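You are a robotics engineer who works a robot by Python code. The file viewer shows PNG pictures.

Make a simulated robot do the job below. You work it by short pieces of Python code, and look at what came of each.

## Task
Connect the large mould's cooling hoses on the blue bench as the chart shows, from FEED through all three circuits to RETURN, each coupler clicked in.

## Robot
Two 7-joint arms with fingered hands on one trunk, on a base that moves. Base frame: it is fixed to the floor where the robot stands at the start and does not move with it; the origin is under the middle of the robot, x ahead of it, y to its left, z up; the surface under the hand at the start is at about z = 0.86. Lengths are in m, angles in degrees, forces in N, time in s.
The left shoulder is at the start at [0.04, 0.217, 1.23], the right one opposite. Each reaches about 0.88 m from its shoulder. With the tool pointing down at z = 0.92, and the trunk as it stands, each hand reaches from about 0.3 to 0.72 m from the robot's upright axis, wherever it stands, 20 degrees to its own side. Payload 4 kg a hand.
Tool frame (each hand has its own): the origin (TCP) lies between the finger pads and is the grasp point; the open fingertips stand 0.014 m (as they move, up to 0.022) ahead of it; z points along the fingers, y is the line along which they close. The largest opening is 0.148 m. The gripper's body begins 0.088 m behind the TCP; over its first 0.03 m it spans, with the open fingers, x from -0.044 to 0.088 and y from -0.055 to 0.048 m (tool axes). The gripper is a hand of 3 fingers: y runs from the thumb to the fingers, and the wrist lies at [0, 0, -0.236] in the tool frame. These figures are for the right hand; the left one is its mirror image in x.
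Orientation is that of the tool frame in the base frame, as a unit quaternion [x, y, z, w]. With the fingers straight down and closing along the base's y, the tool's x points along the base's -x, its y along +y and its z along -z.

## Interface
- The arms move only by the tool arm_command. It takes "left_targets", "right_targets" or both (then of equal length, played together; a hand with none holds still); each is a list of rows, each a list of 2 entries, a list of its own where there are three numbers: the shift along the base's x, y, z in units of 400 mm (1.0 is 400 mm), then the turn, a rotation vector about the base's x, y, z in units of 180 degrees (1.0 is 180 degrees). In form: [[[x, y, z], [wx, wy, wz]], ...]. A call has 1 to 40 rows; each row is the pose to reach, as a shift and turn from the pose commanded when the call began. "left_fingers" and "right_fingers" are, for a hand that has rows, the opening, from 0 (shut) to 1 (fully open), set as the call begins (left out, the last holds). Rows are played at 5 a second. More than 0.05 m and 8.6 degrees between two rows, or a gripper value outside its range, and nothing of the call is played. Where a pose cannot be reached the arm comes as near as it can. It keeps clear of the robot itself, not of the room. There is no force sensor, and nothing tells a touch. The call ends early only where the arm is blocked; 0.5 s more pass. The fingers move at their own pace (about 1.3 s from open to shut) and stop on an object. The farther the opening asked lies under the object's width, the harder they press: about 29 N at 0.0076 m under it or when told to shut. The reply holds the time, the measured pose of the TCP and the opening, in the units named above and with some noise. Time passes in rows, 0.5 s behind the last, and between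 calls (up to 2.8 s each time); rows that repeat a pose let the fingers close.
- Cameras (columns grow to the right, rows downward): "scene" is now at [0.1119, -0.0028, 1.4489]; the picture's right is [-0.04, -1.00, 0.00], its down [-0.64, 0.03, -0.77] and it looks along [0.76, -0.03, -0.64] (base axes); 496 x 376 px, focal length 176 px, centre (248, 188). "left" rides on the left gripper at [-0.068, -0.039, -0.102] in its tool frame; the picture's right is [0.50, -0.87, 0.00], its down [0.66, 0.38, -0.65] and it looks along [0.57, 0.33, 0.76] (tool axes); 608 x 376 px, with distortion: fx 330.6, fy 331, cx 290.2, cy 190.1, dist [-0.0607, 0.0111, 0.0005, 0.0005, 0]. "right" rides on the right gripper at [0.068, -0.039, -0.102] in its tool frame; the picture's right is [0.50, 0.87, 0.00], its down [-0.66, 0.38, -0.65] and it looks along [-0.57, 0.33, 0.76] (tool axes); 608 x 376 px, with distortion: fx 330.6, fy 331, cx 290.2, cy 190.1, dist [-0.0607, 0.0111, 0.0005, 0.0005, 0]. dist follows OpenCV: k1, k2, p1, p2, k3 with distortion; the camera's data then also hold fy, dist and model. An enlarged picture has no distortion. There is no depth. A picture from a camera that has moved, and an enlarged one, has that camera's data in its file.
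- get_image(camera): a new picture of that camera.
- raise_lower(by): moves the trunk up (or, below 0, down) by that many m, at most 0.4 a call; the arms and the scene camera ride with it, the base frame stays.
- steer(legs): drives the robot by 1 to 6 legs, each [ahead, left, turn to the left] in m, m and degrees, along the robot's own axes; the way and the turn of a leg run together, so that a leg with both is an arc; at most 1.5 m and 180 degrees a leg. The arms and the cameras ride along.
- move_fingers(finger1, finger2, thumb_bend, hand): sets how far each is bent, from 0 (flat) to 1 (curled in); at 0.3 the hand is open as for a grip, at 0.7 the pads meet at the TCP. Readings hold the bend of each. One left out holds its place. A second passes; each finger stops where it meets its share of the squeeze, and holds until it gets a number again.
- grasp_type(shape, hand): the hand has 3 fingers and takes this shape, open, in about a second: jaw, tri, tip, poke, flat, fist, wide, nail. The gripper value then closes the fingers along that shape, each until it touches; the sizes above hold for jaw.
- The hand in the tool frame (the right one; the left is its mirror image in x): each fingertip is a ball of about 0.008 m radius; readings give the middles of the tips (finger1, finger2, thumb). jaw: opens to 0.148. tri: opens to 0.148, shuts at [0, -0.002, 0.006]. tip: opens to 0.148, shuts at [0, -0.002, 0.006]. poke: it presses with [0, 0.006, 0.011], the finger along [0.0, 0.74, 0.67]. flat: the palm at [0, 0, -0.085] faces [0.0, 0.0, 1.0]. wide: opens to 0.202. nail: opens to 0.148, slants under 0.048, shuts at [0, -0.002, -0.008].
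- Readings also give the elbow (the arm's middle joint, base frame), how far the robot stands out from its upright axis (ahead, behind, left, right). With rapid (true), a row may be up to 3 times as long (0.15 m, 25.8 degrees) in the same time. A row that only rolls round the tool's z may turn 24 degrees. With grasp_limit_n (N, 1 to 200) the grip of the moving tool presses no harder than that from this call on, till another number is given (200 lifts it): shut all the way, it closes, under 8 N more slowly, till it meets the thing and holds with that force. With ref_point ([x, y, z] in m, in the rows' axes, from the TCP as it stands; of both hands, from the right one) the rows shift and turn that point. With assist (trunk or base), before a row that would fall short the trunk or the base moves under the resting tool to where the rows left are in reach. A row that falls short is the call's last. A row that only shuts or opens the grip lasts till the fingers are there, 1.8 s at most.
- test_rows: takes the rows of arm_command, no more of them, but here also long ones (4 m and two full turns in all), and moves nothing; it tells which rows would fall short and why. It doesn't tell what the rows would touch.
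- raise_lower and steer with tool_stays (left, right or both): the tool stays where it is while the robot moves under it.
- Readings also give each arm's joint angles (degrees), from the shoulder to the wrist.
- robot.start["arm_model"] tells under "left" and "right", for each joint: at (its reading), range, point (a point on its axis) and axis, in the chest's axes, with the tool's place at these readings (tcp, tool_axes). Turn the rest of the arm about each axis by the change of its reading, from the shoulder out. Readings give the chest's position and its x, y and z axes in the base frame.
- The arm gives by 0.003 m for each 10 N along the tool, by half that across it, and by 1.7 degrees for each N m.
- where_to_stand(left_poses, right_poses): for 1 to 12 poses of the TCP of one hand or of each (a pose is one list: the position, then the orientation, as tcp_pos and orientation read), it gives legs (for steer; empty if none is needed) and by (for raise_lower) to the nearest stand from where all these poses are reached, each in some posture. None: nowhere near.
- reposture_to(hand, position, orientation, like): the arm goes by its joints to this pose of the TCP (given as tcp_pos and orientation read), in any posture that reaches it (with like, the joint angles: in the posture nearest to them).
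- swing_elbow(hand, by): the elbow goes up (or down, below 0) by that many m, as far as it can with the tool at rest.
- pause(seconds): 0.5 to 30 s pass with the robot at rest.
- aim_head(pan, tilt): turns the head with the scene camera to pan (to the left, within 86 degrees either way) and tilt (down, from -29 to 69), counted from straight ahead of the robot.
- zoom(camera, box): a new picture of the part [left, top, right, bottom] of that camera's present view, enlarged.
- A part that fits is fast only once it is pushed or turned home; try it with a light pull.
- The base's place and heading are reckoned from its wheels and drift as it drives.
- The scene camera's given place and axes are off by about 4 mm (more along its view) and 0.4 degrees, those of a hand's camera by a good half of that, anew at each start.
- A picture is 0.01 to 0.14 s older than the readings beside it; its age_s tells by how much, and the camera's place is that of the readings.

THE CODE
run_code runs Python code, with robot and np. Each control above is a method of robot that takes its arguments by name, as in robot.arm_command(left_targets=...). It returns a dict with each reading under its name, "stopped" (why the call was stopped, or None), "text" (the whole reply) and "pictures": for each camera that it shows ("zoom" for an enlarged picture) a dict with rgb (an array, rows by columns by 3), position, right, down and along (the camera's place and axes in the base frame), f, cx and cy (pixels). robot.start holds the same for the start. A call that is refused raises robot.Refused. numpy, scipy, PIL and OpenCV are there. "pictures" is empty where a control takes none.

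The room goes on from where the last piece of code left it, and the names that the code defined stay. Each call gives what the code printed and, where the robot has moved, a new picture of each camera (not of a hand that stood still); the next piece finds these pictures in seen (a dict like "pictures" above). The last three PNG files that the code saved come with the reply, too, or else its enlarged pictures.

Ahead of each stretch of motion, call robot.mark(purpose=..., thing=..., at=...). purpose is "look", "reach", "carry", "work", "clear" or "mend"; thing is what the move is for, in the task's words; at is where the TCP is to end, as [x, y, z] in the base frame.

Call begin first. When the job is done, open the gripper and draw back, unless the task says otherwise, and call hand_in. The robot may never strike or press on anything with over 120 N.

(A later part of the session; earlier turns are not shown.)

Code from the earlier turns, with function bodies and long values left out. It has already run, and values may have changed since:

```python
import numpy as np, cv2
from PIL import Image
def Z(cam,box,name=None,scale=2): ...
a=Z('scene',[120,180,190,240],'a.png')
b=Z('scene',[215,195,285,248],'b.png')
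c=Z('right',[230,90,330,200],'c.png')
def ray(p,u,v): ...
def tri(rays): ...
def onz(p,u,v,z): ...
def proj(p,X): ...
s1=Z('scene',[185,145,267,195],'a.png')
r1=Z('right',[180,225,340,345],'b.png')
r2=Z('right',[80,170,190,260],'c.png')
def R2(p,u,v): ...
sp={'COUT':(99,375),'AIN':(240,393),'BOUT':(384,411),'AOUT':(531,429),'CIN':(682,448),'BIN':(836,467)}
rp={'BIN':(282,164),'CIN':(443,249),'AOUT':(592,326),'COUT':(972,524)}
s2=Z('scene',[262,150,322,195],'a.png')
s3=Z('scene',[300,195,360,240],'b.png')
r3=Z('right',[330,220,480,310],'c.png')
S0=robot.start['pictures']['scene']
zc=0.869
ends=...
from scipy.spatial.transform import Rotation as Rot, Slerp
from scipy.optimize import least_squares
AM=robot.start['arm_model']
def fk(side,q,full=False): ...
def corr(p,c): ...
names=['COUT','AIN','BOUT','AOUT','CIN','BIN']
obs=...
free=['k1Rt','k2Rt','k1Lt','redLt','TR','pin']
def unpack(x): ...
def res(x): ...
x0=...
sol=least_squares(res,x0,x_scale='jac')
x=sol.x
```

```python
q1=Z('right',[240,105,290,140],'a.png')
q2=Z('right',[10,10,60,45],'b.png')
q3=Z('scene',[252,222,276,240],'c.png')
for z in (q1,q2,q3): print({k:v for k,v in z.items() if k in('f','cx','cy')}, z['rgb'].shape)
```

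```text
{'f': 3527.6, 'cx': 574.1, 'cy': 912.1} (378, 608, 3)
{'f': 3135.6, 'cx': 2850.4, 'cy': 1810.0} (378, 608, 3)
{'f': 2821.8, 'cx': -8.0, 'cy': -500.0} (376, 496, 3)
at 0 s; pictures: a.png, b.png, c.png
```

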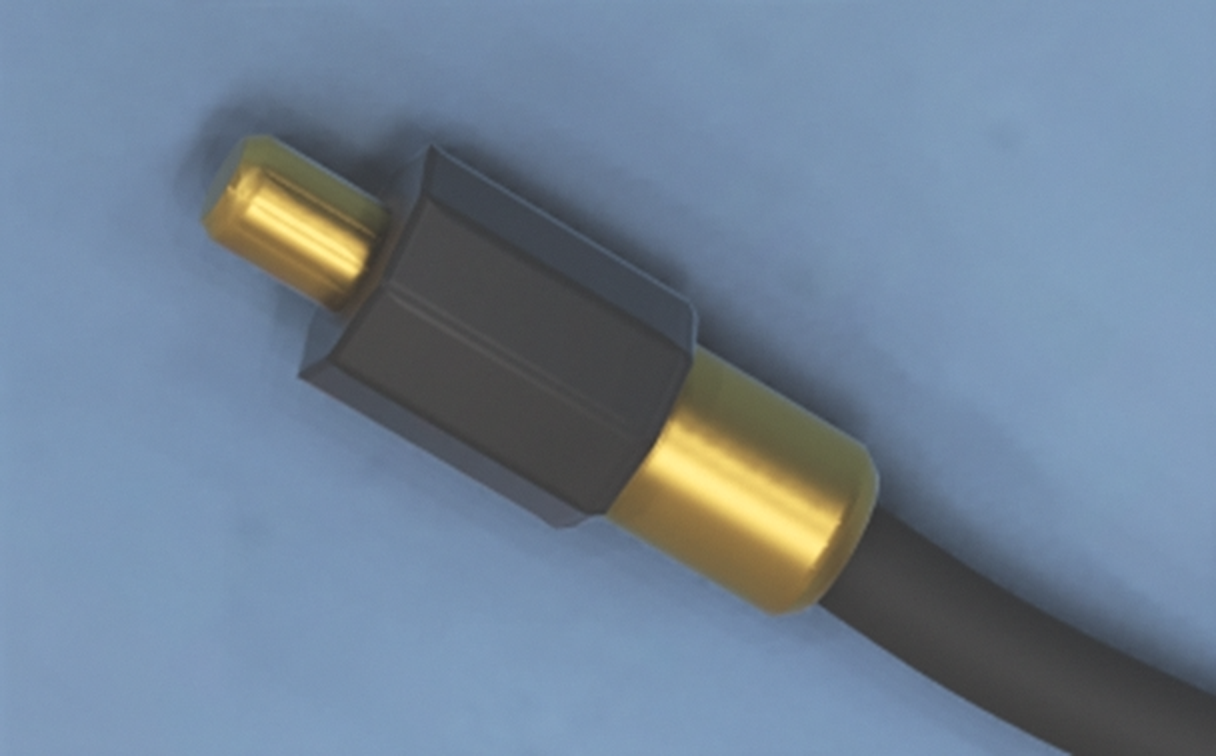

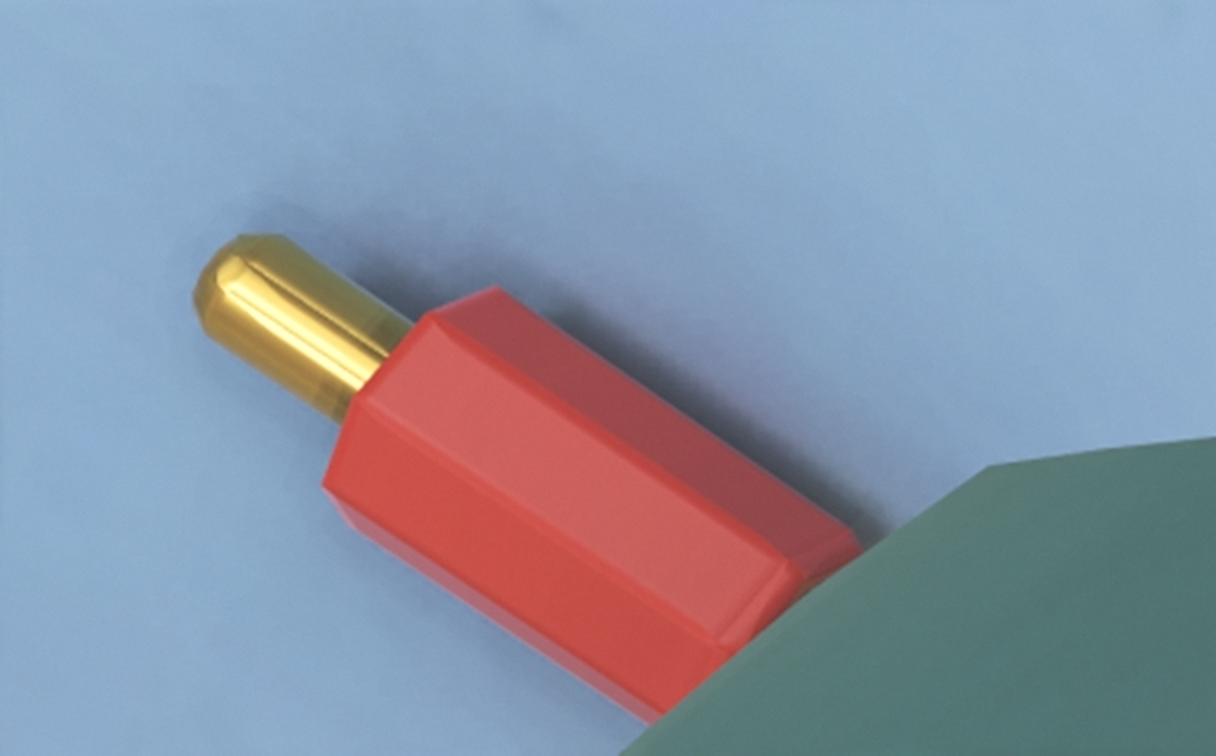

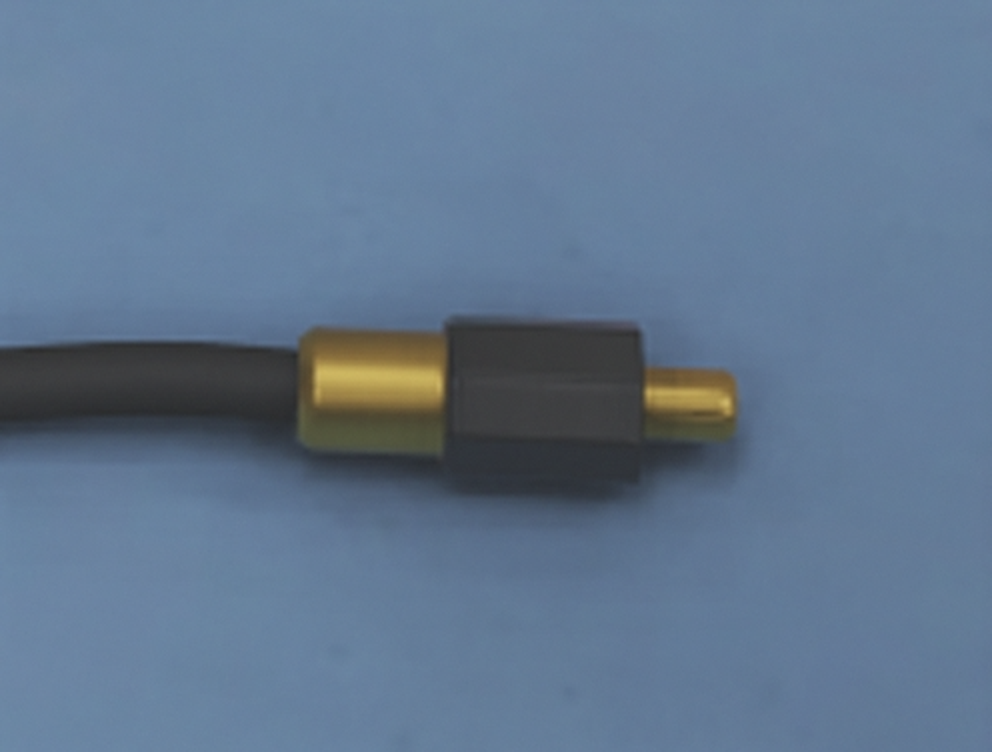

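```python
PSI=np.radians(-13.7)
BF=np.array([np.cos(PSI),np.sin(PSI),0]);BL=np.array([-np.sin(PSI),np.cos(PSI),0]);UP=np.array([0,0,1.])
def B(f,l,z): return BF*f+BL*l+UP*z
def toB(X): return np.array([X@BF,X@BL,X[2]])
def grip_R(side,yaw,tilt,spin=0):
    a=np.array([np.cos(np.radians(yaw)),np.sin(np.radians(yaw)),0]);t=np.radians(tilt)
    z=-UP*np.cos(t)+a*np.sin(t); x=-(a*np.cos(t)+UP*np.sin(t))
    if side=='left': x=-x
    R=np.c_[x,np.cross(z,x),z]
    return R@Rot.from_rotvec([0,0,np.radians(spin)]).as_matrix()
def ik(side,P,R,q0,w=1e-4):
    rg=np.array(AM[side]['range'])
    def f(q):
        p,T=fk(side,q)
        return np.r_[(p-P),0.2*Rot.from_matrix(T@R.T).as_rotvec(),w*np.radians(q-q0)]
    s=least_squares(f,np.clip(q0,rg[:,0]+1,rg[:,1]-1),bounds=(rg[:,0],rg[:,1]),max_nfev=60)
    return s.x,np.linalg.norm(s.fun[:6])
def chest(fb,lb,zc=1.2294):
    return B(fb+0.005,lb,zc),np.c_[BF,BL,UP]
cp={'blueR':(0.636+0.006,-0.364,-102),'redR':(0.562+0.006,-0.417,-103),'k1R':(0.539,-0.08,-95),'k2R':(0.62,0.028,-101),
'blueL':(0.79,0.308,78),'redL':(0.767,0.407,76),'k1L':(0.578,0.405,86),'k2L':(0.724,0.503,78)}
for k,v in cp.items(): print(k,toB(np.array([v[0],v[1],0.87])))
pl={'FEED':0.013,'RET':-0.063,'BIN':0.14,'CIN':0.206,'AOUT':0.272,'BOUT':0.338,'AIN':0.404,'COUT':0.47}
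def show(side,P,R,ch,seeds):
    C,CR=ch; out=[]
    for q0 in seeds:
        q,e=ik(side,CR.T@(P-C),CR.T@R,np.array(q0,float))
        out.append((np.round(q).astype(int).tolist(),round(float(e),3)))
    return out
ch=chest(0.13,0.2)
for side,lst in (('right',[('blueR','FEED'),('redR','RET'),('k1R','BIN'),('k2R','CIN'),('blueL','AIN'),('redL','COUT'),('k1L','AOUT'),('k2L','BOUT')]),('left',[('blueR','FEED'),('k1R','BIN'),('k2R','CIN'),('blueL','AIN'),('redL','COUT'),('k1L','AOUT'),('k2L','BOUT')])):
    for k,p in lst:
        v=cp[k]
        seeds=[[60,30,-70,80,-110,100,j7] for j7 in (-90,90)]+[[60,30,-70,80,20,-100,j7] for j7 in (-90,90)]
        print(side,k,[o for o in show(side,np.array([v[0],v[1],0.875]),grip_R(side,v[2],20),ch,seeds) if o[1]<0.003])
        print('     ',p,[o for o in show(side,B(0.80,pl[p],0.92),grip_R(side,-13.7,20),ch,seeds) if o[1]<0.003])
```

```text
blueR [ 0.7099 -0.2016  0.87  ]
redR [ 0.6506 -0.2706  0.87  ]
k1R [0.5426 0.0499 0.87  ]
k2R [0.5957 0.174  0.87  ]
blueL [0.6946 0.4863 0.87  ]
redL [0.6488 0.5771 0.87  ]
k1L [0.4656 0.5304 0.87  ]
k2L [0.5843 0.6602 0.87  ]
right blueR [([91, 37, -121, 70, -121, 86, -170], 0.0), ([67, 40, -73, 70, -164, 117, 167], 0.0), ([47, 2, 18, 70, 18, -136, 22], 0.0), ([61, 37, -60, 70, 91, -125, 66], 0.0)]
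      FEED [([76, 27, -81, 72, -143, 89, 110], 0.0), ([54, 13, -30, 72, 68, -121, -25], 0.0), ([72, 27, -74, 72, 87, -93, -18], 0.0)]
right redR [([94, 50, -125, 82, -125, 84, -168], 0.0), ([62, 53, -70, 82, -162, 116, 168], 0.0), ([40, 8, 22, 82, 29, -145, 21], 0.0), ([56, 51, -59, 82, 93, -123, 66], 0.0)]
      RET [([76, 35, -80, 72, -138, 85, 103], 0.0), ([51, 15, -17, 72, 64, -123, -37], 0.0), ([72, 34, -73, 72, 89, -90, -27], 0.0)]
right k1R [([88, 22, -115, 113, -137, 106, -128], 0.0), ([78, 25, -101, 113, 114, -124, 125], 0.0)]
      BIN [([76, 11, -81, 64, -148, 92, 116], 0.0), ([62, 5, -48, 64, 70, -113, -14], 0.0), ([71, 10, -70, 64, 82, -100, -9], 0.0)]
right k2R [([86, 2, -111, 85, -129, 107, -132], 0.0), ([75, 4, -94, 85, 119, -129, 126], 0.0)]
      CIN [([78, 2, -83, 55, -147, 91, 118], 0.0), ([69, -1, -62, 55, 74, -103, -10], 0.0), ([74, 1, -75, 55, 82, -96, -8], 0.0)]
right blueL []
      AIN []
right redL []
      COUT []
right k1L []
      AOUT [([79, -11, -86, 39, -142, 87, 117], 0.0), ([74, -12, -69, 39, 75, -94, -13], 0.0), ([76, -11, -74, 39, 79, -92, -13], 0.0)]
right k2L []
      BOUT []
left blueR []
      FEED []
left k1R [([55, 1, -72, 96, -158, 105, 59], 0.0), ([76, 3, -99, 96, -130, 74, 85], 0.0), ([62, 3, -81, 96, 89, -96, -54], 0.0), ([69, 4, -90, 96, 90, -85, -54], 0.0)]
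      BIN [([79, -8, -85, 43, -144, 88, 118], 0.0), ([73, -9, -67, 43, 74, -97, -12], 0.0), ([75, -9, -74, 43, 80, -94, -11], 0.0)]
left k2R [([51, 15, -58, 98, -156, 112, 33], 0.0), ([72, 21, -89, 98, -126, 79, 57], 0.0), ([56, 18, -67, 98, 97, -103, -75], 0.0), ([82, 20, -104, 98, 100, -64, -81], 0.0)]
      CIN [([77, 4, -83, 57, -147, 91, 118], 0.0), ([67, 0, -59, 57, 73, -106, -11], 0.0), ([73, 3, -72, 57, 81, -98, -9], 0.0)]
left blueL [([92, 27, -123, 77, -120, 90, -154], 0.0), ([47, -18, 28, 77, -5, -132, 21], 0.0), ([58, 27, -56, 77, 100, -146, 95], 0.0)]
      AIN [([75, 29, -79, 72, -143, 89, 108], 0.0), ([53, 13, -26, 72, 66, -122, -28], 0.0), ([71, 28, -71, 72, 87, -94, -20], 0.0)]
left redL [([91, 44, -119, 89, -130, 92, -158], 0.0), ([40, -8, 26, 89, 11, -143, 17], 0.0), ([56, 43, -59, 89, 101, -137, 86], 0.0)]
      COUT [([76, 36, -80, 72, -138, 85, 103], 0.0), ([52, 17, -19, 72, 66, -122, -37], 0.0), ([72, 35, -72, 72, 89, -90, -28], 0.0)]
left k1L [([90, 53, -120, 129, -144, 105, -123], 0.0), ([23, -23, 29, 129, 13, -162, 20], 0.0), ([68, 57, -93, 129, 111, -127, 129], 0.0)]
      AOUT [([76, 13, -81, 66, -148, 92, 116], 0.0), ([61, 6, -46, 66, 69, -114, -14], 0.0), ([73, 13, -74, 66, 84, -97, -10], 0.0)]
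left k2L [([94, 59, -122, 99, -134, 90, -159], 0.0), ([37, -2, 35, 99, 15, -145, 7], 0.0), ([50, 59, -58, 99, 99, -127, 80], 0.0)]
      BOUT [([75, 22, -80, 71, -147, 92, 112], 0.0), ([56, 10, -35, 71, 68, -119, -21], 0.0), ([71, 21, -71, 71, 85, -98, -14], 0.0)]
at 0 s; pictures: none, as the robot has not moved
```

```python
LOG=[]
def keep(r):
    global ST
    ST=r; LOG.append(r); return r
def pose(side,r=None):
    r=r or ST
    return np.array(r[side+'_tcp_pos'],float),Rot.from_quat(r[side+'_orientation']).as_matrix()
ST=robot.start
tgt=B(0.14,0.20,0); turn=-13.9
d=Rot.from_euler('z',-turn/2-0.2,degrees=True).apply(tgt)
print(tgt,d)
g=np.array([0.642,-0.364,0.875])
robot.mark(purpose='reach',thing='blue hose, coupler for FEED',at=g.tolist())
r=keep(robot.steer(legs=[[float(d[0]),float(d[1]),turn]]))
print(r['text'])
```

```text
[0.1834 0.1612 0.    ] [0.1632 0.1816 0.    ]
time_s: 2.3
left_tcp_pos: [0.6215, 0.2807, 1.2156]
left_orientation: [0.12, 0.993, -0.001, -0.003]
left_gripper_width: 0.148
left_shape: jaw
left_bend: [0.3, 0.3, 0.3]
left_fingertips: [[-0.0708, 0.0412, 0.0063], [0.0705, 0.0404, 0.0055], [-0.0005, -0.0812, 0.0055]]
left_joint angles: [119.6, 46.5, -85.5, 111.7, -110.0, 133.7, -69.2]
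left_elbow: [0.564, 0.5409, 1.3654]
right_tcp_pos: [0.4991, -0.0598, 1.2369]
right_orientation: [0.121, 0.993, -0.001, -0.003]
right_gripper_width: 0.1481
right_shape: jaw
right_bend: [0.3, 0.3, 0.3]
right_fingertips: [[0.0707, 0.0409, 0.0056], [-0.0708, 0.0409, 0.0061], [-0.0001, -0.0821, 0.0055]]
right_joint angles: [114.7, 33.7, -71.6, 114.3, -109.8, 139.3, 126.3]
right_elbow: [0.406, -0.3025, 1.3737]
trunk travel left (down, up): [-0.4, 0.106]
robot x, y, heading: [0.1797, 0.1542, -14.0]
stands out: [0.492, 0.276, 0.529, 0.464]
chest position: [0.1896, 0.1597, 1.228]
chest axes: [[0.9707, -0.2402, -0.0055], [0.2402, 0.9707, -0.0016], [0.0057, 0.0002, 1.0]]
head pan, tilt: [-2.3, 39.8]
at 2 s; pictures: scene, right, left
```

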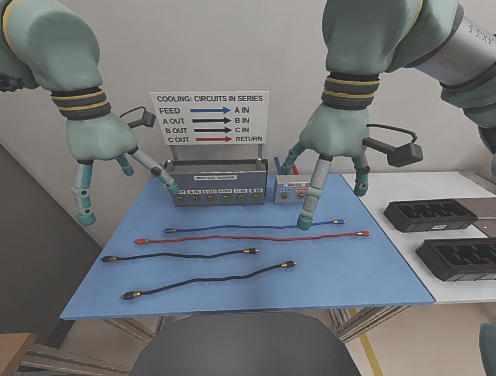

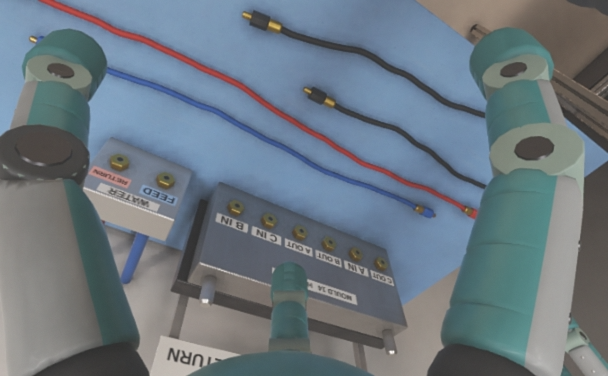

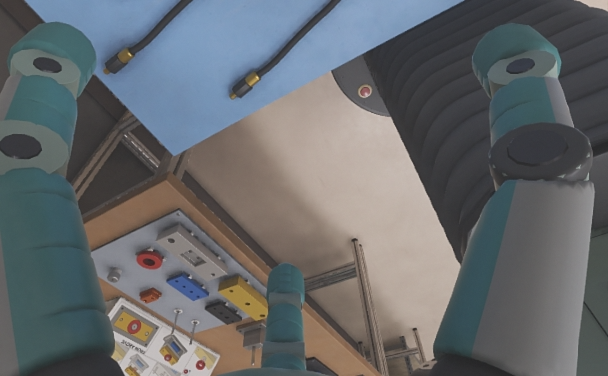

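```python
CAL={'scene':np.zeros(6),'right':np.zeros(6),'left':np.zeros(6)}
def cc(p,c=None):
    c=CAL[p['cam']] if c is None else c
    A=np.c_[p['right'],p['down'],p['along']]
    U,_,Vt=np.linalg.svd(A);A=U@Vt
    q=dict(p); q['position']=np.array(p['position'])+A@c[:3]*1e-3
    A=A@Rot.from_rotvec(np.radians(c[3:6])).as_matrix()
    q['right'],q['down'],q['along']=A.T
    return q
def img(cam):
    r=robot.get_image(camera=cam); p=dict(r['pictures'][cam]); p['cam']=cam; p['rd']={k:v for k,v in r.items() if k not in('pictures','text')}; return p
def zoomat(cam,X,half,base=None):
    base=base or img(cam)
    u,v=proj(cc(base),X); dep=(np.array(X)-base['position'])@base['along']
    H,W=base['rgb'].shape[:2]
    h=half*base['f']/dep; w=h*W/H
    box=[max(0,u-w),max(0,v-h),min(W,u+w),min(H,v+h)]
    r=robot.zoom(camera=cam,box=[int(round(t)) for t in box]); p=dict(r['pictures']['zoom']); p['cam']=cam
    p['rd']={k:v for k,v in r.items() if k not in('pictures','text')}
    return p
for i in range(4):
    p=img('right'); print(p['position'],p['along'],p['rd'].get('right_tcp_pos'),p['rd'].get('right_orientation'),p['rd'].get('time_s'))
print(p['rd'].keys())
from scipy.ndimage import map_coordinates, gaussian_filter
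def find_port(p,X,show=None):
    g=p['rgb'].astype(float); u,v=proj(cc(p),X); dep=(X-p['position'])@p['along']; s=p['f']/dep
    br=(g[...,0]+g[...,1])/2-g[...,2]
    m=(gaussian_filter(br,0.7)>12).astype(np.uint8)
    cs,h=cv2.findContours(m,cv2.RETR_CCOMP,cv2.CHAIN_APPROX_NONE)
    best=None
    for c_,hh in zip(cs,h[0]):
        if hh[3]<0 or len(c_)<12: continue
        e=cv2.fitEllipse(c_); D=max(e[1])/s
        if not 0.007<D<0.016: continue
        dd=np.hypot(e[0][0]-u,e[0][1]-v)/s
        if dd<0.025 and (best is None or dd<best[0]): best=(dd,e)
    if best is None: return None
    e=best[1]; c0=np.array(e[0]); lum=gaussian_filter(g.mean(2),0.6)
    for it in range(2):
        pts=[];A=Rot.from_euler('z',e[2],degrees=True).as_matrix()[:2,:2]
        for t in np.linspace(0,2*np.pi,60,endpoint=False):
            dv=A@np.array([e[1][0]/2*np.cos(t),e[1][1]/2*np.sin(t)])
            k=np.linspace(0.6,1.3,71); P=np.array(e[0])+k[:,None]*dv
            L=map_coordinates(lum,[P[:,1],P[:,0]],order=1); j=np.argmax(np.gradient(gaussian_filter(L,2)))
            pts.append(P[j])
        e=cv2.fitEllipse(np.array(pts,np.float32))
    return np.array(e[0])+0.5,max(e[1])/s,np.array(pts)+0.5
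PORT={k:v for k,v in unpack(x).items() if k in names+['FEED','RET']}
POBS=[]
tiles=[]
for cam in ('scene','right'):
    base=img(cam)
    for k,X in PORT.items():
        p=zoomat(cam,X,0.04,base); o=find_port(p,X)
        im=p['rgb'].copy()
        if o is not None:
            POBS.append((k,p,o[0],'v1')); print(cam,k,o[0],round(o[1],4),proj(p,X))
            for q in o[2]: cv2.circle(im,tuple(int(t) for t in q),1,(255,0,0),-1)
        tiles.append(cv2.resize(im,(304,200)))
Image.fromarray(np.vstack([np.hstack(tiles[i*4:i*4+4]) for i in range(4)])).save('a.png')
```

```text
[ 0.4245 -0.08    1.3403] [ 0.624   0.1809 -0.7602] None None None
[ 0.4245 -0.08    1.3403] [ 0.624   0.1809 -0.7602] None None None
[ 0.4245 -0.08    1.3403] [ 0.624   0.1809 -0.7602] None None None
[ 0.4245 -0.08    1.3403] [ 0.624   0.1809 -0.7602] None None None
dict_keys(['stopped', 'taken'])
scene COUT [259.2155 199.0851] 0.0104 [245.6269 190.5382]
scene AIN [265.5043 193.2422] 0.0102 [251.2042 183.416 ]
scene BOUT [262.2916 203.187 ] 0.0099 [247.3093 192.3365]
scene AOUT [257.8734 197.6001] 0.0098 [241.9555 185.2994]
scene CIN [260.1035 207.6472] 0.0096 [243.1558 194.3041]
scene BIN [261.1363 202.1617] 0.0099 [242.923  187.3505]
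scene FEED [273.5605 207.1847] 0.0099 [252.8201 189.4587]
scene RET [275.0923 200.6244] 0.0102 [252.3051 181.5872]
right COUT [289.9592 185.0232] 0.0105 [300.0937 187.4409]
right AIN [289.2729 183.0973] 0.0103 [299.3831 185.0709]
right BOUT [294.972  184.3007] 0.0101 [304.65   185.1542]
right AOUT [296.5058 186.2068] 0.01 [305.5843 187.1232]
right CIN [296.1617 185.3856] 0.01 [305.4358 185.5527]
right BIN [298.9521 189.2634] 0.01 [307.6105 189.0759]
right FEED [300.2248 192.1755] 0.0106 [306.5932 190.8139]
right RET [305.0085 193.316 ] 0.0113 [310.3213 191.2089]
at 2 s; pictures: a.png
```

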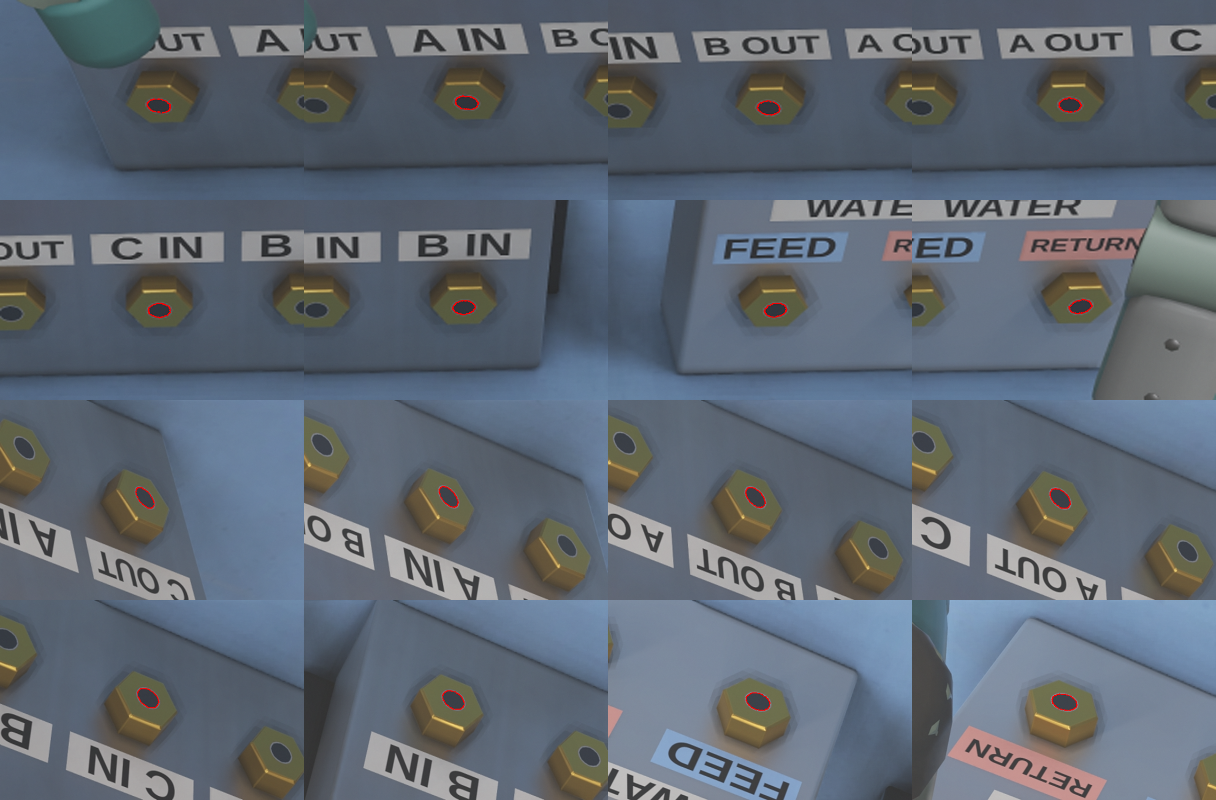

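```python
from scipy.spatial import ConvexHull
DIM=dict(ln=0.012,rn=0.0043,ls=0.024,rs=0.0098,lf=0.018,rf=0.0075,cn=0.0013,cf=0.0012)
def parts(D):
    def ring(x,r,n,ph=0): t=np.arange(n)*2*np.pi/n+ph; return np.c_[np.full(n,x),r*np.cos(t),r*np.sin(t)]
    nip=np.vstack([ring(0,D['rn'],32),ring(D['ln']-D['cn'],D['rn'],32),ring(D['ln'],D['rn']-D['cn'],32)])
    sl=np.vstack([ring(0,D['rs'],8,np.pi/8),ring(-D['ls'],D['rs'],8,np.pi/8)])
    e=-D['ls']-D['lf']
    fe=np.vstack([ring(-D['ls'],D['rf'],32),ring(e+D['cf'],D['rf'],32),ring(e,D['rf']-D['cf'],32)])
    return [nip,sl,fe]
def projN(q,X):
    Y=X-q['position'];d=Y@q['along']
    return np.c_[q['cx']+q['f']*(Y@q['right'])/d,q['cy']+q['f']*(Y@q['down'])/d]
def cR(yaw,pitch,roll): return Rot.from_euler('ZYX',[yaw,-pitch,roll],degrees=True).as_matrix()
def outline(q,O,R,D,step=5):
    ps=parts(D); uv=[projN(q,O+P@R.T) for P in ps]; hs=[ConvexHull(u) for u in uv]
    xc=(q['position']-O)@R[:,0]
    order=[0,1,2] if xc>0 else ([1,0,2] if xc>-D['ls'] else [2,1,0])
    out=[]; e=-D['ls']-D['lf']
    t=np.linspace(0,2*np.pi,16,endpoint=False)
    hose=np.vstack([np.c_[np.full(16,xx),rr*np.cos(t),rr*np.sin(t)] for xx,rr in ((e,0.0052),(e-0.03,0.009))])
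    hh=ConvexHull(projN(q,O+hose@R.T))
    for oi,i in enumerate(order):
        V=hs[i].vertices; carry=0
        for a_,b_ in zip(V,np.roll(V,-1)):
            L=np.linalg.norm(uv[i][b_]-uv[i][a_]); s=carry
            while s<L:
                w=s/L; pt=uv[i][a_]*(1-w)+uv[i][b_]*w; s+=step
                hid=any((hs[j].equations[:,:2]@pt+hs[j].equations[:,2]).max()<2 for j in order[:oi])
                if xc<e and (hh.equations[:,:2]@pt+hh.equations[:,2]).max()<0: hid=True
                if hid: continue
                tg=(uv[i][b_]-uv[i][a_])/L
                out.append((i,a_,b_,w,pt[0],pt[1],tg[1],-tg[0]))
            carry=s-L
    return np.array(out)
def modelpts(ol,D):
    ps=parts(D); return np.array([ps[int(o[0])][int(o[1])]*(1-o[3])+ps[int(o[0])][int(o[2])]*o[3] for o in ol])
def teal(p):
    g=gaussian_filter(p['rgb'].astype(float),(1,1,0)); R_,G_,B_=g[...,0],g[...,1],g[...,2]
    return (G_>R_+6)&(G_>B_-6)&(G_-R_>0.6*np.abs(G_-B_))&((B_>R_-12))
def edge_search(p,ol,rng):
    if 'lab' not in p:
        p['lab']=gaussian_filter(cv2.cvtColor(p['rgb'],cv2.COLOR_RGB2LAB).astype(float),(0.8,0.8,0))*[0.7,1.3,1.3]
    k=np.arange(-rng,rng+0.01,0.5); P=ol[:,None,4:6]+k[None,:,None]*ol[:,None,6:8]-0.5
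    V=np.stack([map_coordinates(p['lab'][...,c_],[P[...,1],P[...,0]],order=1,mode='nearest') for c_ in range(3)],-1)
    G=np.linalg.norm(np.gradient(gaussian_filter(V,(0,1.5,0)),axis=1),axis=2)*2
    j=np.argmax(G*np.exp(-0.5*(k/(0.9*rng))**2),1); st=G[np.arange(len(j)),j]
    H,W=p['rgb'].shape[:2]
    ok=(st>1.5)&(j>0)&(j<len(k)-1)&(ol[:,4]>3)&(ol[:,4]<W-3)&(ol[:,5]>3)&(ol[:,5]<H-3)
    if 'mask' in p:
        ok&=~p['mask'][np.clip(ol[:,5].astype(int),0,H-1),np.clip(ol[:,4].astype(int),0,W-1)]
    return ol[:,4:6]+k[j][:,None]*ol[:,6:8],ok
def fit_coupler(ps,v0,sig,dims=(),rngs=(0.003,0.002,0.0012,0.0007,0.0005),D0=None,prior=None):
    D=dict(D0 or DIM); v=np.r_[v0,[D[k] for k in dims]].astype(float); qs=[cc(p) for p in ps]; sig=np.array(sig,float)
    pr=np.array(v0 if prior is None else prior,float)
    for rg in rngs:
        D.update(dict(zip(dims,v[6:]))); data=[]
        for p,q in zip(ps,qs):
            s=q['f']/((v[:3]-q['position'])@q['along'])
            ol=outline(q,v[:3],cR(*v[3:6]),D,step=max(2,s*0.0007)); T,ok=edge_search(p,ol,max(3,rg*s)); data.append((q,ol[ok],T[ok],s))
        def f(w):
            Dd=dict(D);Dd.update(dict(zip(dims,w[6:]))); R=cR(*w[3:6]); r=[]
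            for q,ol,T,s in data:
                if len(ol): r.append(((projN(q,w[:3]+modelpts(ol,Dd)@R.T)-T)*ol[:,6:8]).sum(1)/max(1.0,s*0.00015))
            return np.concatenate(r)
        def g(w):
            r=f(w); c_=max(1.0,rg/0.0006); r=np.sign(r)*c_*np.sqrt(np.log1p((r/c_)**2))
            return np.r_[r*0.5,(w[:6]-pr)/sig]
        so=least_squares(g,v,x_scale=np.r_[[1e-3]*3,[1]*3,[1e-3]*len(dims)],max_nfev=15); v=so.x
    r=f(v); D.update(dict(zip(dims,v[6:])))
    try: sd=np.sqrt(np.diag(np.linalg.inv(so.jac.T@so.jac)))
    except Exception: sd=None
    return v,dict(n=len(r),med=float(np.median(np.abs(r))),inl=float((np.abs(r)<1.5).mean()),sd=sd,D=D)
def overlay(p,v,D=None,scale=2,pts=()):
    im=cv2.resize(p['rgb'],None,fx=scale,fy=scale,interpolation=cv2.INTER_CUBIC); q=cc(p)
    if v is not None:
        for o in outline(q,np.array(v[:3]),cR(*v[3:6]),D or DIM,step=5): cv2.circle(im,(int(o[4]*scale),int(o[5]*scale)),1,(0,255,0),-1)
    for X in pts:
        u=proj(q,X)*scale; cv2.drawMarker(im,(int(u[0]),int(u[1])),(255,0,255),cv2.MARKER_CROSS,12,1)
    return im
def sheet(ims,name,cols=2,w=608):
    ims=[cv2.resize(i,(w,int(w*0.7)),interpolation=cv2.INTER_AREA) for i in ims]
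    while len(ims)%cols: ims.append(np.zeros_like(ims[0]))
    Image.fromarray(np.vstack([np.hstack(ims[i:i+cols]) for i in range(0,len(ims),cols)])).save(name)
def brass_init(p,Xg,yaw,z=0.869):
    # nipple and ferrule blobs on the bench give a first pose
    g=p['rgb'].astype(float); m=(gaussian_filter((g[...,0]+g[...,1])/2-g[...,2],0.8)>14)&(g[...,1]>0.62*g[...,0])
    n,lab,stt,cen=cv2.connectedComponentsWithStats(m.astype(np.uint8)); q=cc(p)
    c_=[(stt[i,4],onz(q,*(cen[i]+0.5),z)) for i in range(1,n) if stt[i,4]>25]
    c_=[t for t in c_ if np.linalg.norm(t[1]-Xg)<0.06]; c_.sort(key=lambda t:-t[0])
    fe,ni=c_[0][1],c_[1][1]; a_=(ni-fe)/np.linalg.norm(ni-fe)
    return np.r_[(fe+a_*0.033+ni-a_*0.0065)/2,np.degrees(np.arctan2(a_[1],a_[0])),0,0]
CP={};CPIC={};ims=[]
base=img('scene')
for k,v in cp.items():
    Xg=np.array([v[0],v[1],0.869]); p=zoomat('scene',Xg,0.035,base); CPIC[k]=[p]
    v0=brass_init(p,Xg,v[2]); w,info=fit_coupler([p],v0,[0.01,0.01,1e-5,10,0.01,0.5]); CP[k]=w
    print(k,w,info['n'],round(info['med'],2),round(info['inl'],2)); ims.append(overlay(p,w))
sheet(ims,'a.png',cols=3,w=450)
```

```text
blueR [   0.6351   -0.3804    0.869  -102.5386   -0.       -0.1138] 226 0.48 0.96
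redR [   0.5591   -0.4326    0.869  -103.8355   -0.       -0.0444] 236 0.48 0.96
k1R [  0.5305  -0.0977   0.869  -95.0794   0.      -0.0144] 222 0.48 0.99
k2R [   0.6097    0.0099    0.869  -102.7121    0.0001    0.1204] 201 0.5 1.0
blueL [ 0.7901  0.3243  0.869  77.6481 -0.      0.1041] 230 0.48 0.99
redL [ 0.7687  0.4235  0.869  76.1589 -0.0002  0.0203] 238 0.45 0.98
k1L [ 0.5772  0.4231  0.869  84.8271  0.0001  0.0266] 252 0.47 0.95
k2L [ 0.7248  0.5199  0.869  77.156   0.0001 -0.0234] 243 0.46 0.98
at 2 s; pictures: a.png
```

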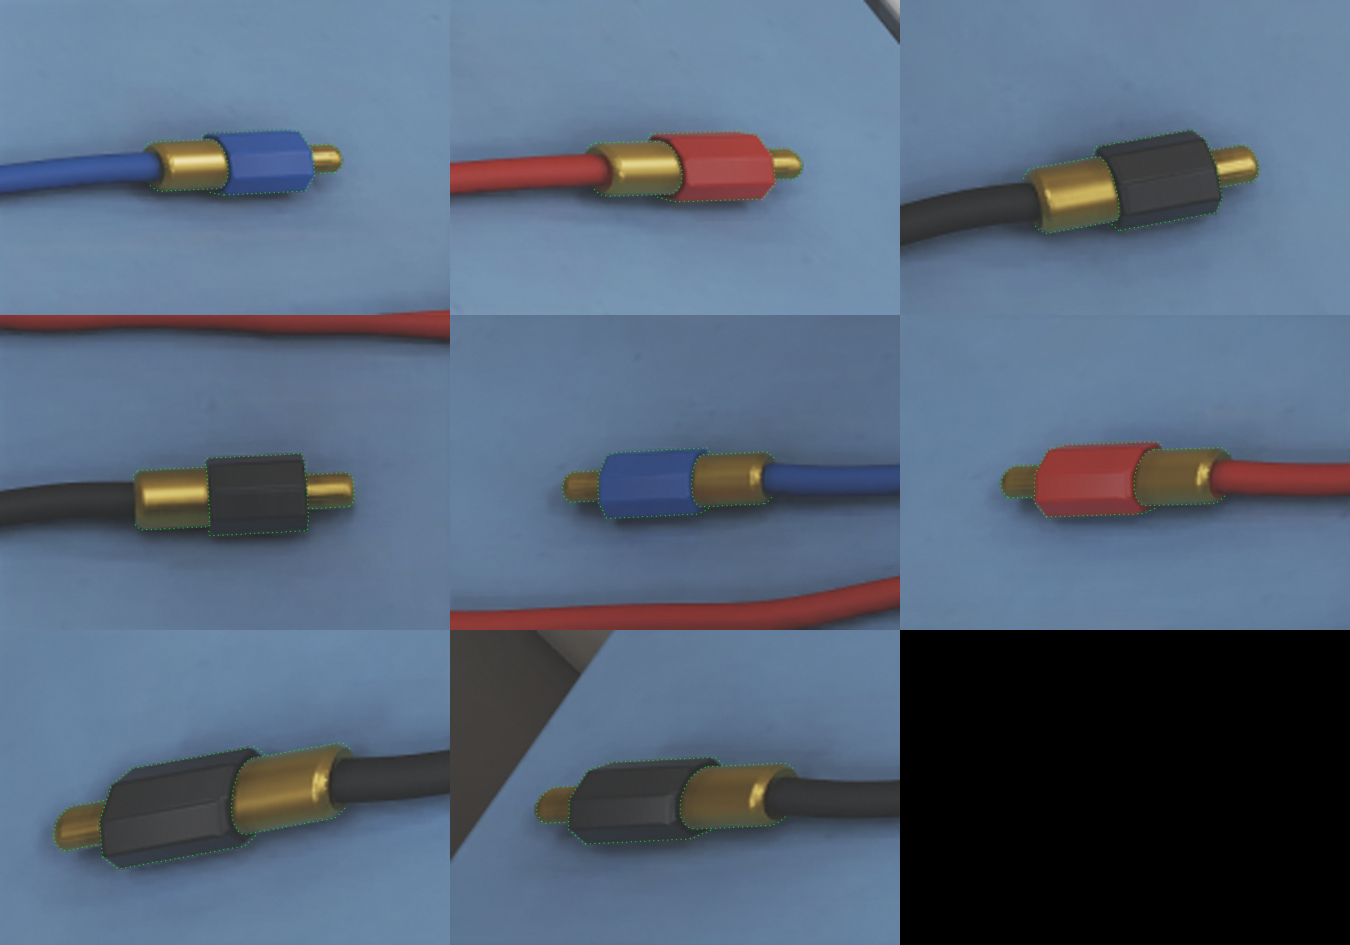

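```python
COBS=[]  # (name, picture, point on axis in pixels (tip, rear))
def addc(k,p,w,tag):
    R=cR(*w[3:6]); q=cc(p)
    COBS.append((k,p,projN(q,np.array([w[:3]+R[:,0]*0.006,w[:3]-R[:,0]*0.033])),tag))
for k in CP: addc(k,CPIC[k][0],CP[k],'v1')
ims=[]
for cam,ks in (('right',['k1R','k2R','blueL']),('left',['k1L','k2L'])):
    base=img(cam)
    for k in ks:
        Xg=CP[k][:3]-cR(*CP[k][3:6])[:,0]*0.015; p=zoomat(cam,Xg,0.035,base); CPIC[k].append(p)
        v0=brass_init(p,Xg,0); w,info=fit_coupler([p],v0,[0.01,0.01,1e-5,10,0.01,0.5],dims=('ln','rn','ls','rs','lf','rf'))
        print(cam,k,w,info['n'],round(info['med'],2),round(info['inl'],2)); ims.append(overlay(p,w,info['D'])); addc(k,p,w,'v1')
sheet(ims,'a.png',cols=2,w=608)
```

```text
right k1R [  0.54    -0.0996   0.869  -93.228    0.       0.0068   0.0119   0.0031   0.024    0.0091   0.0178   0.0073] 238 0.48 0.97
right k2R [   0.6172    0.0076    0.869  -102.1746    0.       -0.0028    0.0101    0.0044    0.0242    0.0097    0.0181    0.0073] 219 0.45 0.95
right blueL [ 0.7953  0.3282  0.869  78.1714  0.0001 -0.0845  0.0068  0.0035  0.0297  0.0098  0.0175  0.0073] 169 0.17 0.96
left k1L [   0.5659    0.3906    0.869   -14.0294   -0.        0.0079    0.0089    0.0076    0.021     0.0199 -285.5921   -0.0668] 64 0.33 0.94
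left k2L [ 0.731   0.5164  0.869  77.6889 -0.     -0.0358  0.0123  0.0042  0.0237  0.0099  0.0177  0.0074] 218 0.39 0.95
at 2 s; pictures: a.png
```

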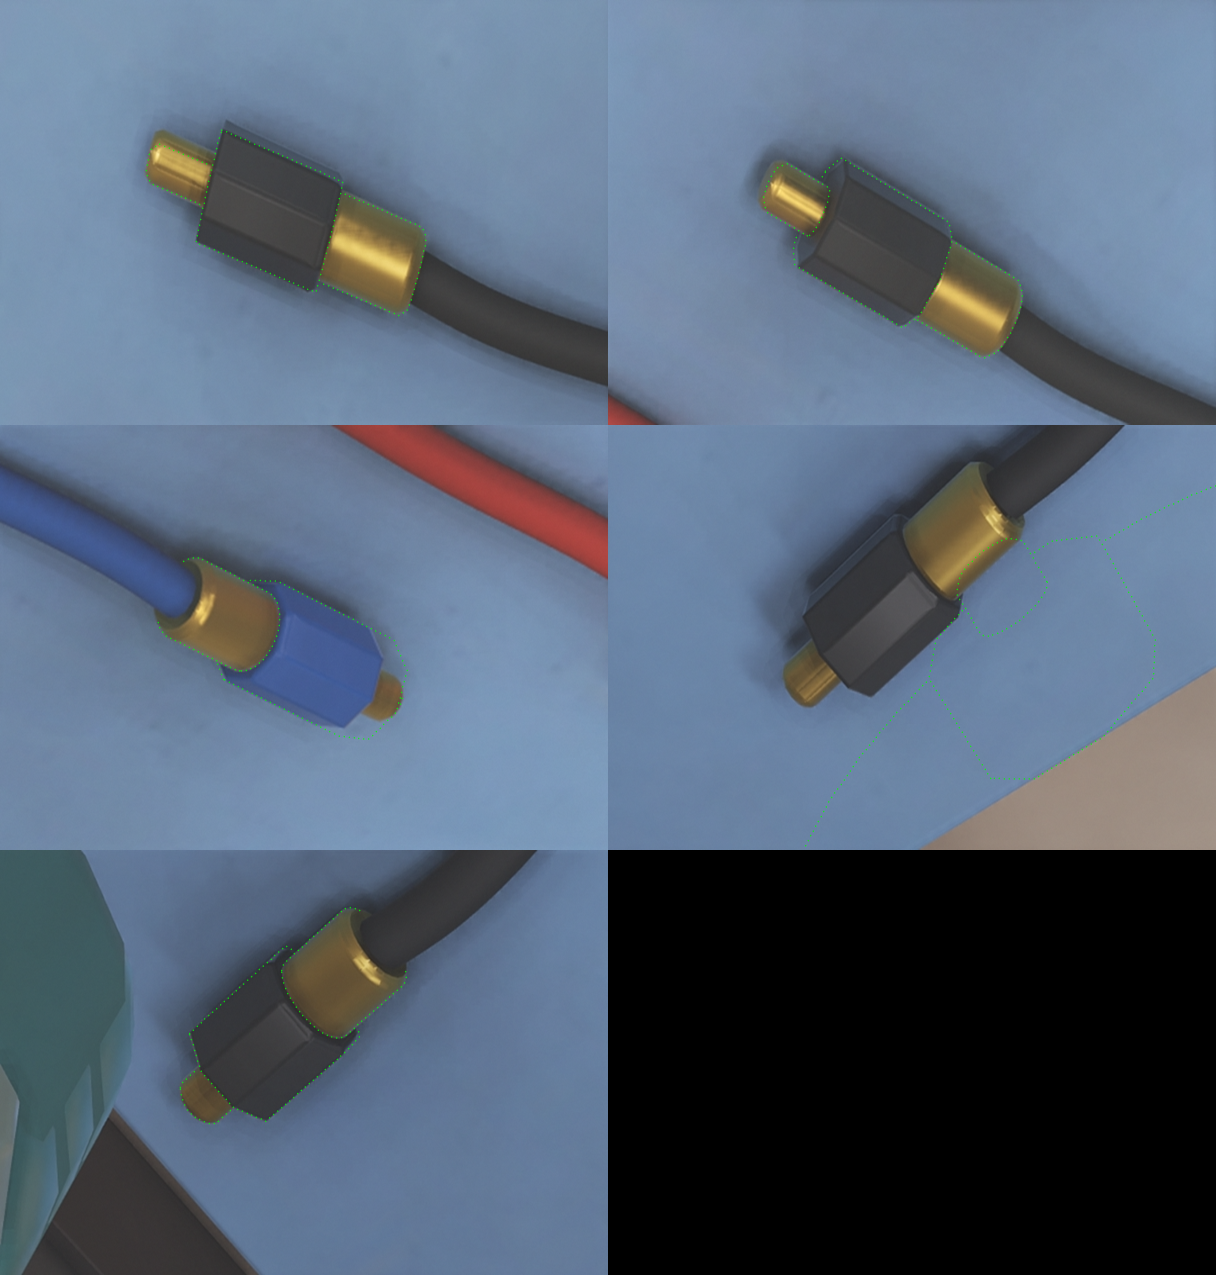

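```python
def coarse(p,v,rng=0.015,z=None,D=None):
    q=cc(p); dep=(v[:3]-q['position'])@q['along']; s=q['f']/dep
    lab=gaussian_filter(cv2.cvtColor(p['rgb'],cv2.COLOR_RGB2LAB).astype(float),(1.5,1.5,0))*[0.7,1.3,1.3]
    gy,gx=np.gradient(lab,axis=(0,1)); ol=outline(q,v[:3],cR(*v[3:6]),D or DIM,step=max(2,s*0.001))
    n=int(rng*s); H,W=gx.shape[:2]; pad=n+2
    gx=np.pad(gx,((pad,pad),(pad,pad),(0,0)));gy=np.pad(gy,((pad,pad),(pad,pad),(0,0)))
    sc=np.zeros((2*n+1,2*n+1))
    for o in ol:
        u,w=int(o[4]),int(o[5])
        if not(0<=u<W and 0<=w<H): continue
        sl=(slice(w+pad-n,w+pad+n+1),slice(u+pad-n,u+pad+n+1))
        sc+=np.minimum(np.linalg.norm(gx[sl]*o[6]+gy[sl]*o[7],axis=2),4)
    j=np.unravel_index(np.argmax(sc),sc.shape); uv=projN(q,v[None,:3])[0]+[j[1]-n,j[0]-n]
    w=np.array(v[:6],float)
    if z is None:
        o,d=ray(q,*uv); w[:3]=o+d*dep/(d@q['along'])
    else: w[:3]=onz(q,*uv,z)
    return w
FINE=(0.0012,0.0008,0.0006,0.0005)
COBS=[c_ for c_ in COBS if c_[1]['cam']=='scene']; ims=[]; dd=[]
for k in CP:
    for p in CPIC[k][1:]:
        v0=coarse(p,CP[k],z=0.869); w,info=fit_coupler([p],v0,[0.01,0.01,1e-5,10,0.01,0.5],rngs=FINE)
        w2,i2=fit_coupler([p],w,[0.01,0.01,1e-5,10,0.01,0.5],rngs=(0.0006,0.0005),dims=('ln','rn','ls','rs','lf','rf'))
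        print(p['cam'],k,w[:4],w2[6:]*1e3,info['n'],round(info['med'],2),round(i2['med'],2)); ims.append(overlay(p,w)); addc(k,p,w,'v1')
sheet(ims,'a.png',cols=3,w=450)
```

```text
right k1R [  0.5391  -0.0996   0.869  -94.6991] [11.8676  4.2095 23.8907  9.7646 17.8382  7.3245] 246 0.52 0.2
right k2R [   0.6171    0.0077    0.869  -102.3017] [11.4396  4.3063 24.1518  9.6965 18.1329  7.2941] 225 0.55 0.4
right blueL [ 0.7942  0.3223  0.869  77.9905] [12.2913  4.1851 23.6344  9.8006 17.6225  7.3286] 210 0.49 0.2
left k1L [ 0.5839  0.4198  0.869  85.302 ] [12.1777  4.2283 23.8593  9.9586 17.8624  7.3838] 223 0.47 0.1
left k2L [ 0.731   0.5165  0.869  77.5884] [12.2899  4.2084 23.7055  9.8299 17.6845  7.3623] 216 0.49 0.14
at 2 s; pictures: a.png
```

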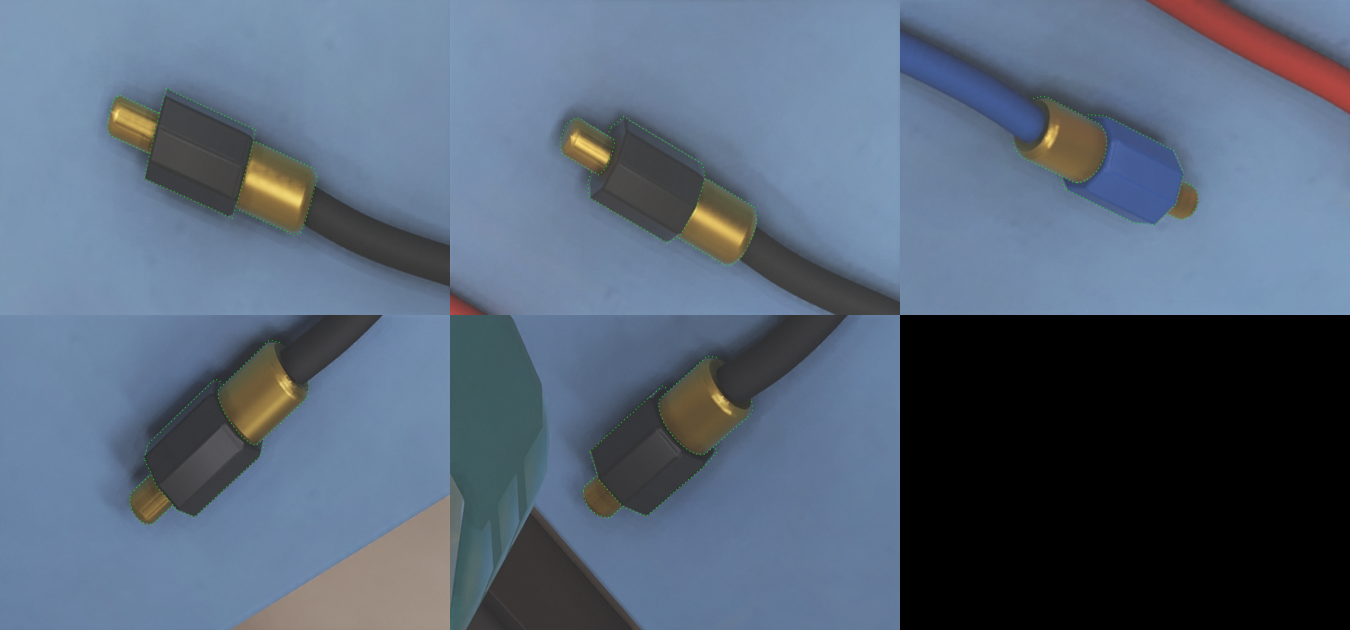

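```python
DIM.update(rn=0.00425,rs=0.00985,rf=0.0074)
for p in (s1,s2,a,b,s3): p['cam']='scene'
for p in (r1,r2,r3,c): p['cam']='right'
for k,cn,p,uv in obs:
    if k in PORT: POBS.append((k,p,np.array(uv)/2,'v0'))
cams=['scene','right','left']
def bundle(verbose=True,tagsig=(0.5,0.06)):
    global PORT,MF,ZC
    cks=sorted({c_[0] for c_ in COBS}); tags=sorted({(o[3],o[1]['cam']) for o in POBS+COBS})
    def un(x):
        C={cn:x[6*i:6*i+6] for i,cn in enumerate(cams)}
        f0,l0,zp,yaw,dl,lf,lr,zc,f1,bx,by,ba=x[18:30]
        n=np.array([np.cos(yaw),np.sin(yaw),0]);l=np.array([-np.sin(yaw),np.cos(yaw),0]);P={}
        for i,k in enumerate(names): P[k]=n*f0+l*(l0-i*dl)+[0,0,zp]
        P['FEED']=n*f1+l*lf+[0,0,zp];P['RET']=n*f1+l*lr+[0,0,zp]
        K={k:x[30+3*i:33+3*i] for i,k in enumerate(cks)}
        o=30+3*len(cks); T={t:x[o+6*i:o+6*i+6] for i,t in enumerate(tags)}
        return C,P,K,T
    def f(x):
        C,P,K,T=un(x); r=[]; Rb=Rot.from_euler('z',x[29],degrees=True).as_matrix()
        for k,p,uv,tag in POBS:
            X=P[k]
            if tag=='v0': X=Rb@X+[x[27]*1e-3,x[28]*1e-3,0]
            q=cc(p,C[p['cam']]+T[(tag,p['cam'])]); s=q['f']/((X-q['position'])@q['along'])
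            r+=list((projN(q,X[None])[0]-uv)/(0.8 if tag=='v0' else max(0.6,s*0.0001)))
        for k,p,uv,tag in COBS:
            O=np.r_[K[k][:2],x[25]]; a_=np.array([np.cos(np.radians(K[k][2])),np.sin(np.radians(K[k][2])),0])
            q=cc(p,C[p['cam']]+T[(tag,p['cam'])]); s=q['f']/((O-q['position'])@q['along'])
            r+=list(((projN(q,np.array([O+a_*0.006,O-a_*0.033]))-uv)/max(0.8,s*0.0002)).ravel())
        r+=list(x[:6]/[3,3,6,.4,.4,.4])+list(x[6:12]/[1.8,1.8,3.5,.23,.23,.23])+list(x[12:18]/[1.8,1.8,3.5,.23,.23,.23])
        r+=[(x[25]-0.869)/0.005,x[27]/5,x[28]/5,x[29]/0.5,(x[26]-x[18])/0.003]
        for t in tags: r+=list(T[t][:3]/tagsig[0])+list(T[t][3:]/tagsig[1])
        return np.array(r)
    x0=np.r_[np.concatenate([CAL[c_] for c_ in cams]),0.82,0.47,0.918,np.radians(-13.7),0.066,0.013,-0.063,0.869,0.82,0,0,0,np.concatenate([[CP[k.split('#')[0]][0],CP[k.split('#')[0]][1],CP[k.split('#')[0]][3]] for k in cks]),np.zeros(6*len(tags))]
    so=least_squares(f,x0,x_scale='jac'); x=so.x; C,P,K,T=un(x); sd=np.sqrt(np.diag(np.linalg.inv(so.jac.T@so.jac)))
    CAL.update(C); PORT=P; MF=np.degrees(x[21]); ZC=x[25]
    if verbose:
        for i,cn in enumerate(cams): print(cn,C[cn],'+-',sd[6*i:6*i+6].round(2))
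        print('f0,l0,zp,yaw,dl,lf,lr,zc,f1',x[18:27],MF,'\n sd',sd[18:27],np.degrees(sd[21]),'base',x[27:30],'rms',np.sqrt((so.fun**2).mean()),np.abs(so.fun).max())
    return K,T
K,T=bundle()
for k in K: CP[k]=np.r_[K[k][:2],ZC,K[k][2],0,0]; print(k,CP[k])
for k in PORT: print(k,PORT[k])
```

```text
scene [ 0.5567 -1.2235  6.4524  0.2084 -0.1845 -0.1825] +- [1.57 1.83 2.   0.14 0.13 0.12]
right [ 0.2328 -0.0164 -0.6748  0.0377 -0.0727  0.2529] +- [1.44 1.5  1.97 0.13 0.13 0.14]
left [ 0.1927  0.3974  0.934  -0.005   0.0397 -0.1245] +- [1.54 1.57 2.26 0.19 0.18 0.15]
f0,l0,zp,yaw,dl,lf,lr,zc,f1 [ 0.82    0.4688  0.9186 -0.2412  0.0657  0.0138 -0.0618  0.8677  0.82  ] -13.821685374037443 
 sd [0.0022 0.0022 0.002  0.0029 0.0001 0.0022 0.0023 0.0019 0.0022] 0.16454760587675213 base [-0.8466  0.1599  0.0178] rms 0.26778734737488924 1.0993791885385937
blueL [ 0.7964  0.3233  0.8677 77.8524  0.      0.    ]
blueR [   0.6446   -0.3818    0.8677 -102.2857    0.        0.    ]
k1L [ 0.5827  0.4208  0.8677 85.2088  0.      0.    ]
k1R [  0.5385  -0.0992   0.8677 -94.8935   0.       0.    ]
k2L [ 0.73    0.5182  0.8677 77.5498  0.      0.    ]
k2R [   0.6172    0.0083    0.8677 -102.5018    0.        0.    ]
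redL [ 0.7744  0.4222  0.8677 76.3756  0.      0.    ]
redR [   0.5687   -0.4341    0.8677 -103.5771    0.        0.    ]
COUT [0.9082 0.2594 0.9186]
AIN [0.8925 0.1955 0.9186]
BOUT [0.8768 0.1317 0.9186]
AOUT [0.8611 0.0679 0.9186]
CIN [0.8454 0.0041 0.9186]
BIN [ 0.8297 -0.0597  0.9186]
FEED [ 0.7996 -0.1825  0.9186]
RET [ 0.7815 -0.2559  0.9186]
at 2 s; pictures: none, as the robot has not moved
```

```python
def chest_now(r=None):
    r=r or ST
    A=np.array(r['chest axes']).T;U,_,Vt=np.linalg.svd(A)
    return np.array(r['chest position']),U@Vt
def solve(side,P,R,q0):
    C,CR=chest_now(); return ik(side,CR.T@(P-C),CR.T@R,np.array(q0,float))
def jpath(side,q0,q1,n=11):
    C,CR=chest_now()
    for t in np.linspace(0,1,n):
        p,T_,pts,_=fk(side,np.array(q0)*(1-t)+np.array(q1)*t,True)
        print(round(t,2),'tcp',toB(C+CR@p).round(3),'wrist',toB(C+CR@pts[5]).round(3),'elbow',toB(C+CR@pts[3]).round(3))
TILT=20
w=CP['blueR']; a_=cR(*w[3:6])[:,0]
Rg=grip_R('right',w[3],TILT); G=w[:3]-a_*0.019+Rg[:,1]*0.011
H=G-Rg[:,2]*0.11
print(H,toB(H))
for q0 in ([61,37,-60,70,91,-125,66],[85,37,-75,85,100,-125,70]):
    q,e=solve('right',H,Rg,q0); print(q,e)
jpath('right',ST['right_joint angles'],q)
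```

```text
[ 0.6674 -0.3288  0.9711] [ 0.7263 -0.1614  0.9711]
[  73.6614   36.3507  -65.9293   75.2079  111.5484 -142.5231   84.2017] 2.6010745772522366e-06
[  81.6435   38.2139  -81.3736   75.2036  112.3054 -128.8361   78.9318] 3.3566443988411504e-08
0.0 tcp [0.494 0.061 1.239] wrist [0.494 0.061 1.475] elbow [ 0.467 -0.197  1.371]
0.1 tcp [0.49  0.127 1.24 ] wrist [0.527 0.053 1.461] elbow [ 0.473 -0.199  1.353]
0.2 tcp [0.49  0.199 1.279] wrist [0.559 0.044 1.443] elbow [ 0.479 -0.202  1.335]
0.3 tcp [0.525 0.248 1.351] wrist [0.589 0.033 1.421] elbow [ 0.483 -0.204  1.317]
0.4 tcp [0.613 0.255 1.419] wrist [0.618 0.02  1.396] elbow [ 0.486 -0.206  1.299]
0.5 tcp [0.738 0.211 1.437] wrist [0.644 0.006 1.368] elbow [ 0.489 -0.209  1.28 ]
0.6 tcp [0.852 0.13  1.378] wrist [ 0.667 -0.009  1.337] elbow [ 0.49  -0.211  1.262]
0.7 tcp [0.91  0.036 1.259] wrist [ 0.687 -0.025  1.303] elbow [ 0.49  -0.214  1.243]
0.8 tcp [ 0.891 -0.049  1.126] wrist [ 0.703 -0.043  1.268] elbow [ 0.488 -0.216  1.225]
0.9 tcp [ 0.816 -0.113  1.024] wrist [ 0.716 -0.061  1.231] elbow [ 0.486 -0.218  1.207]
1.0 tcp [ 0.726 -0.161  0.971] wrist [ 0.724 -0.081  1.193] elbow [ 0.483 -0.221  1.189]
at 2 s; pictures: none, as the robot has not moved
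```

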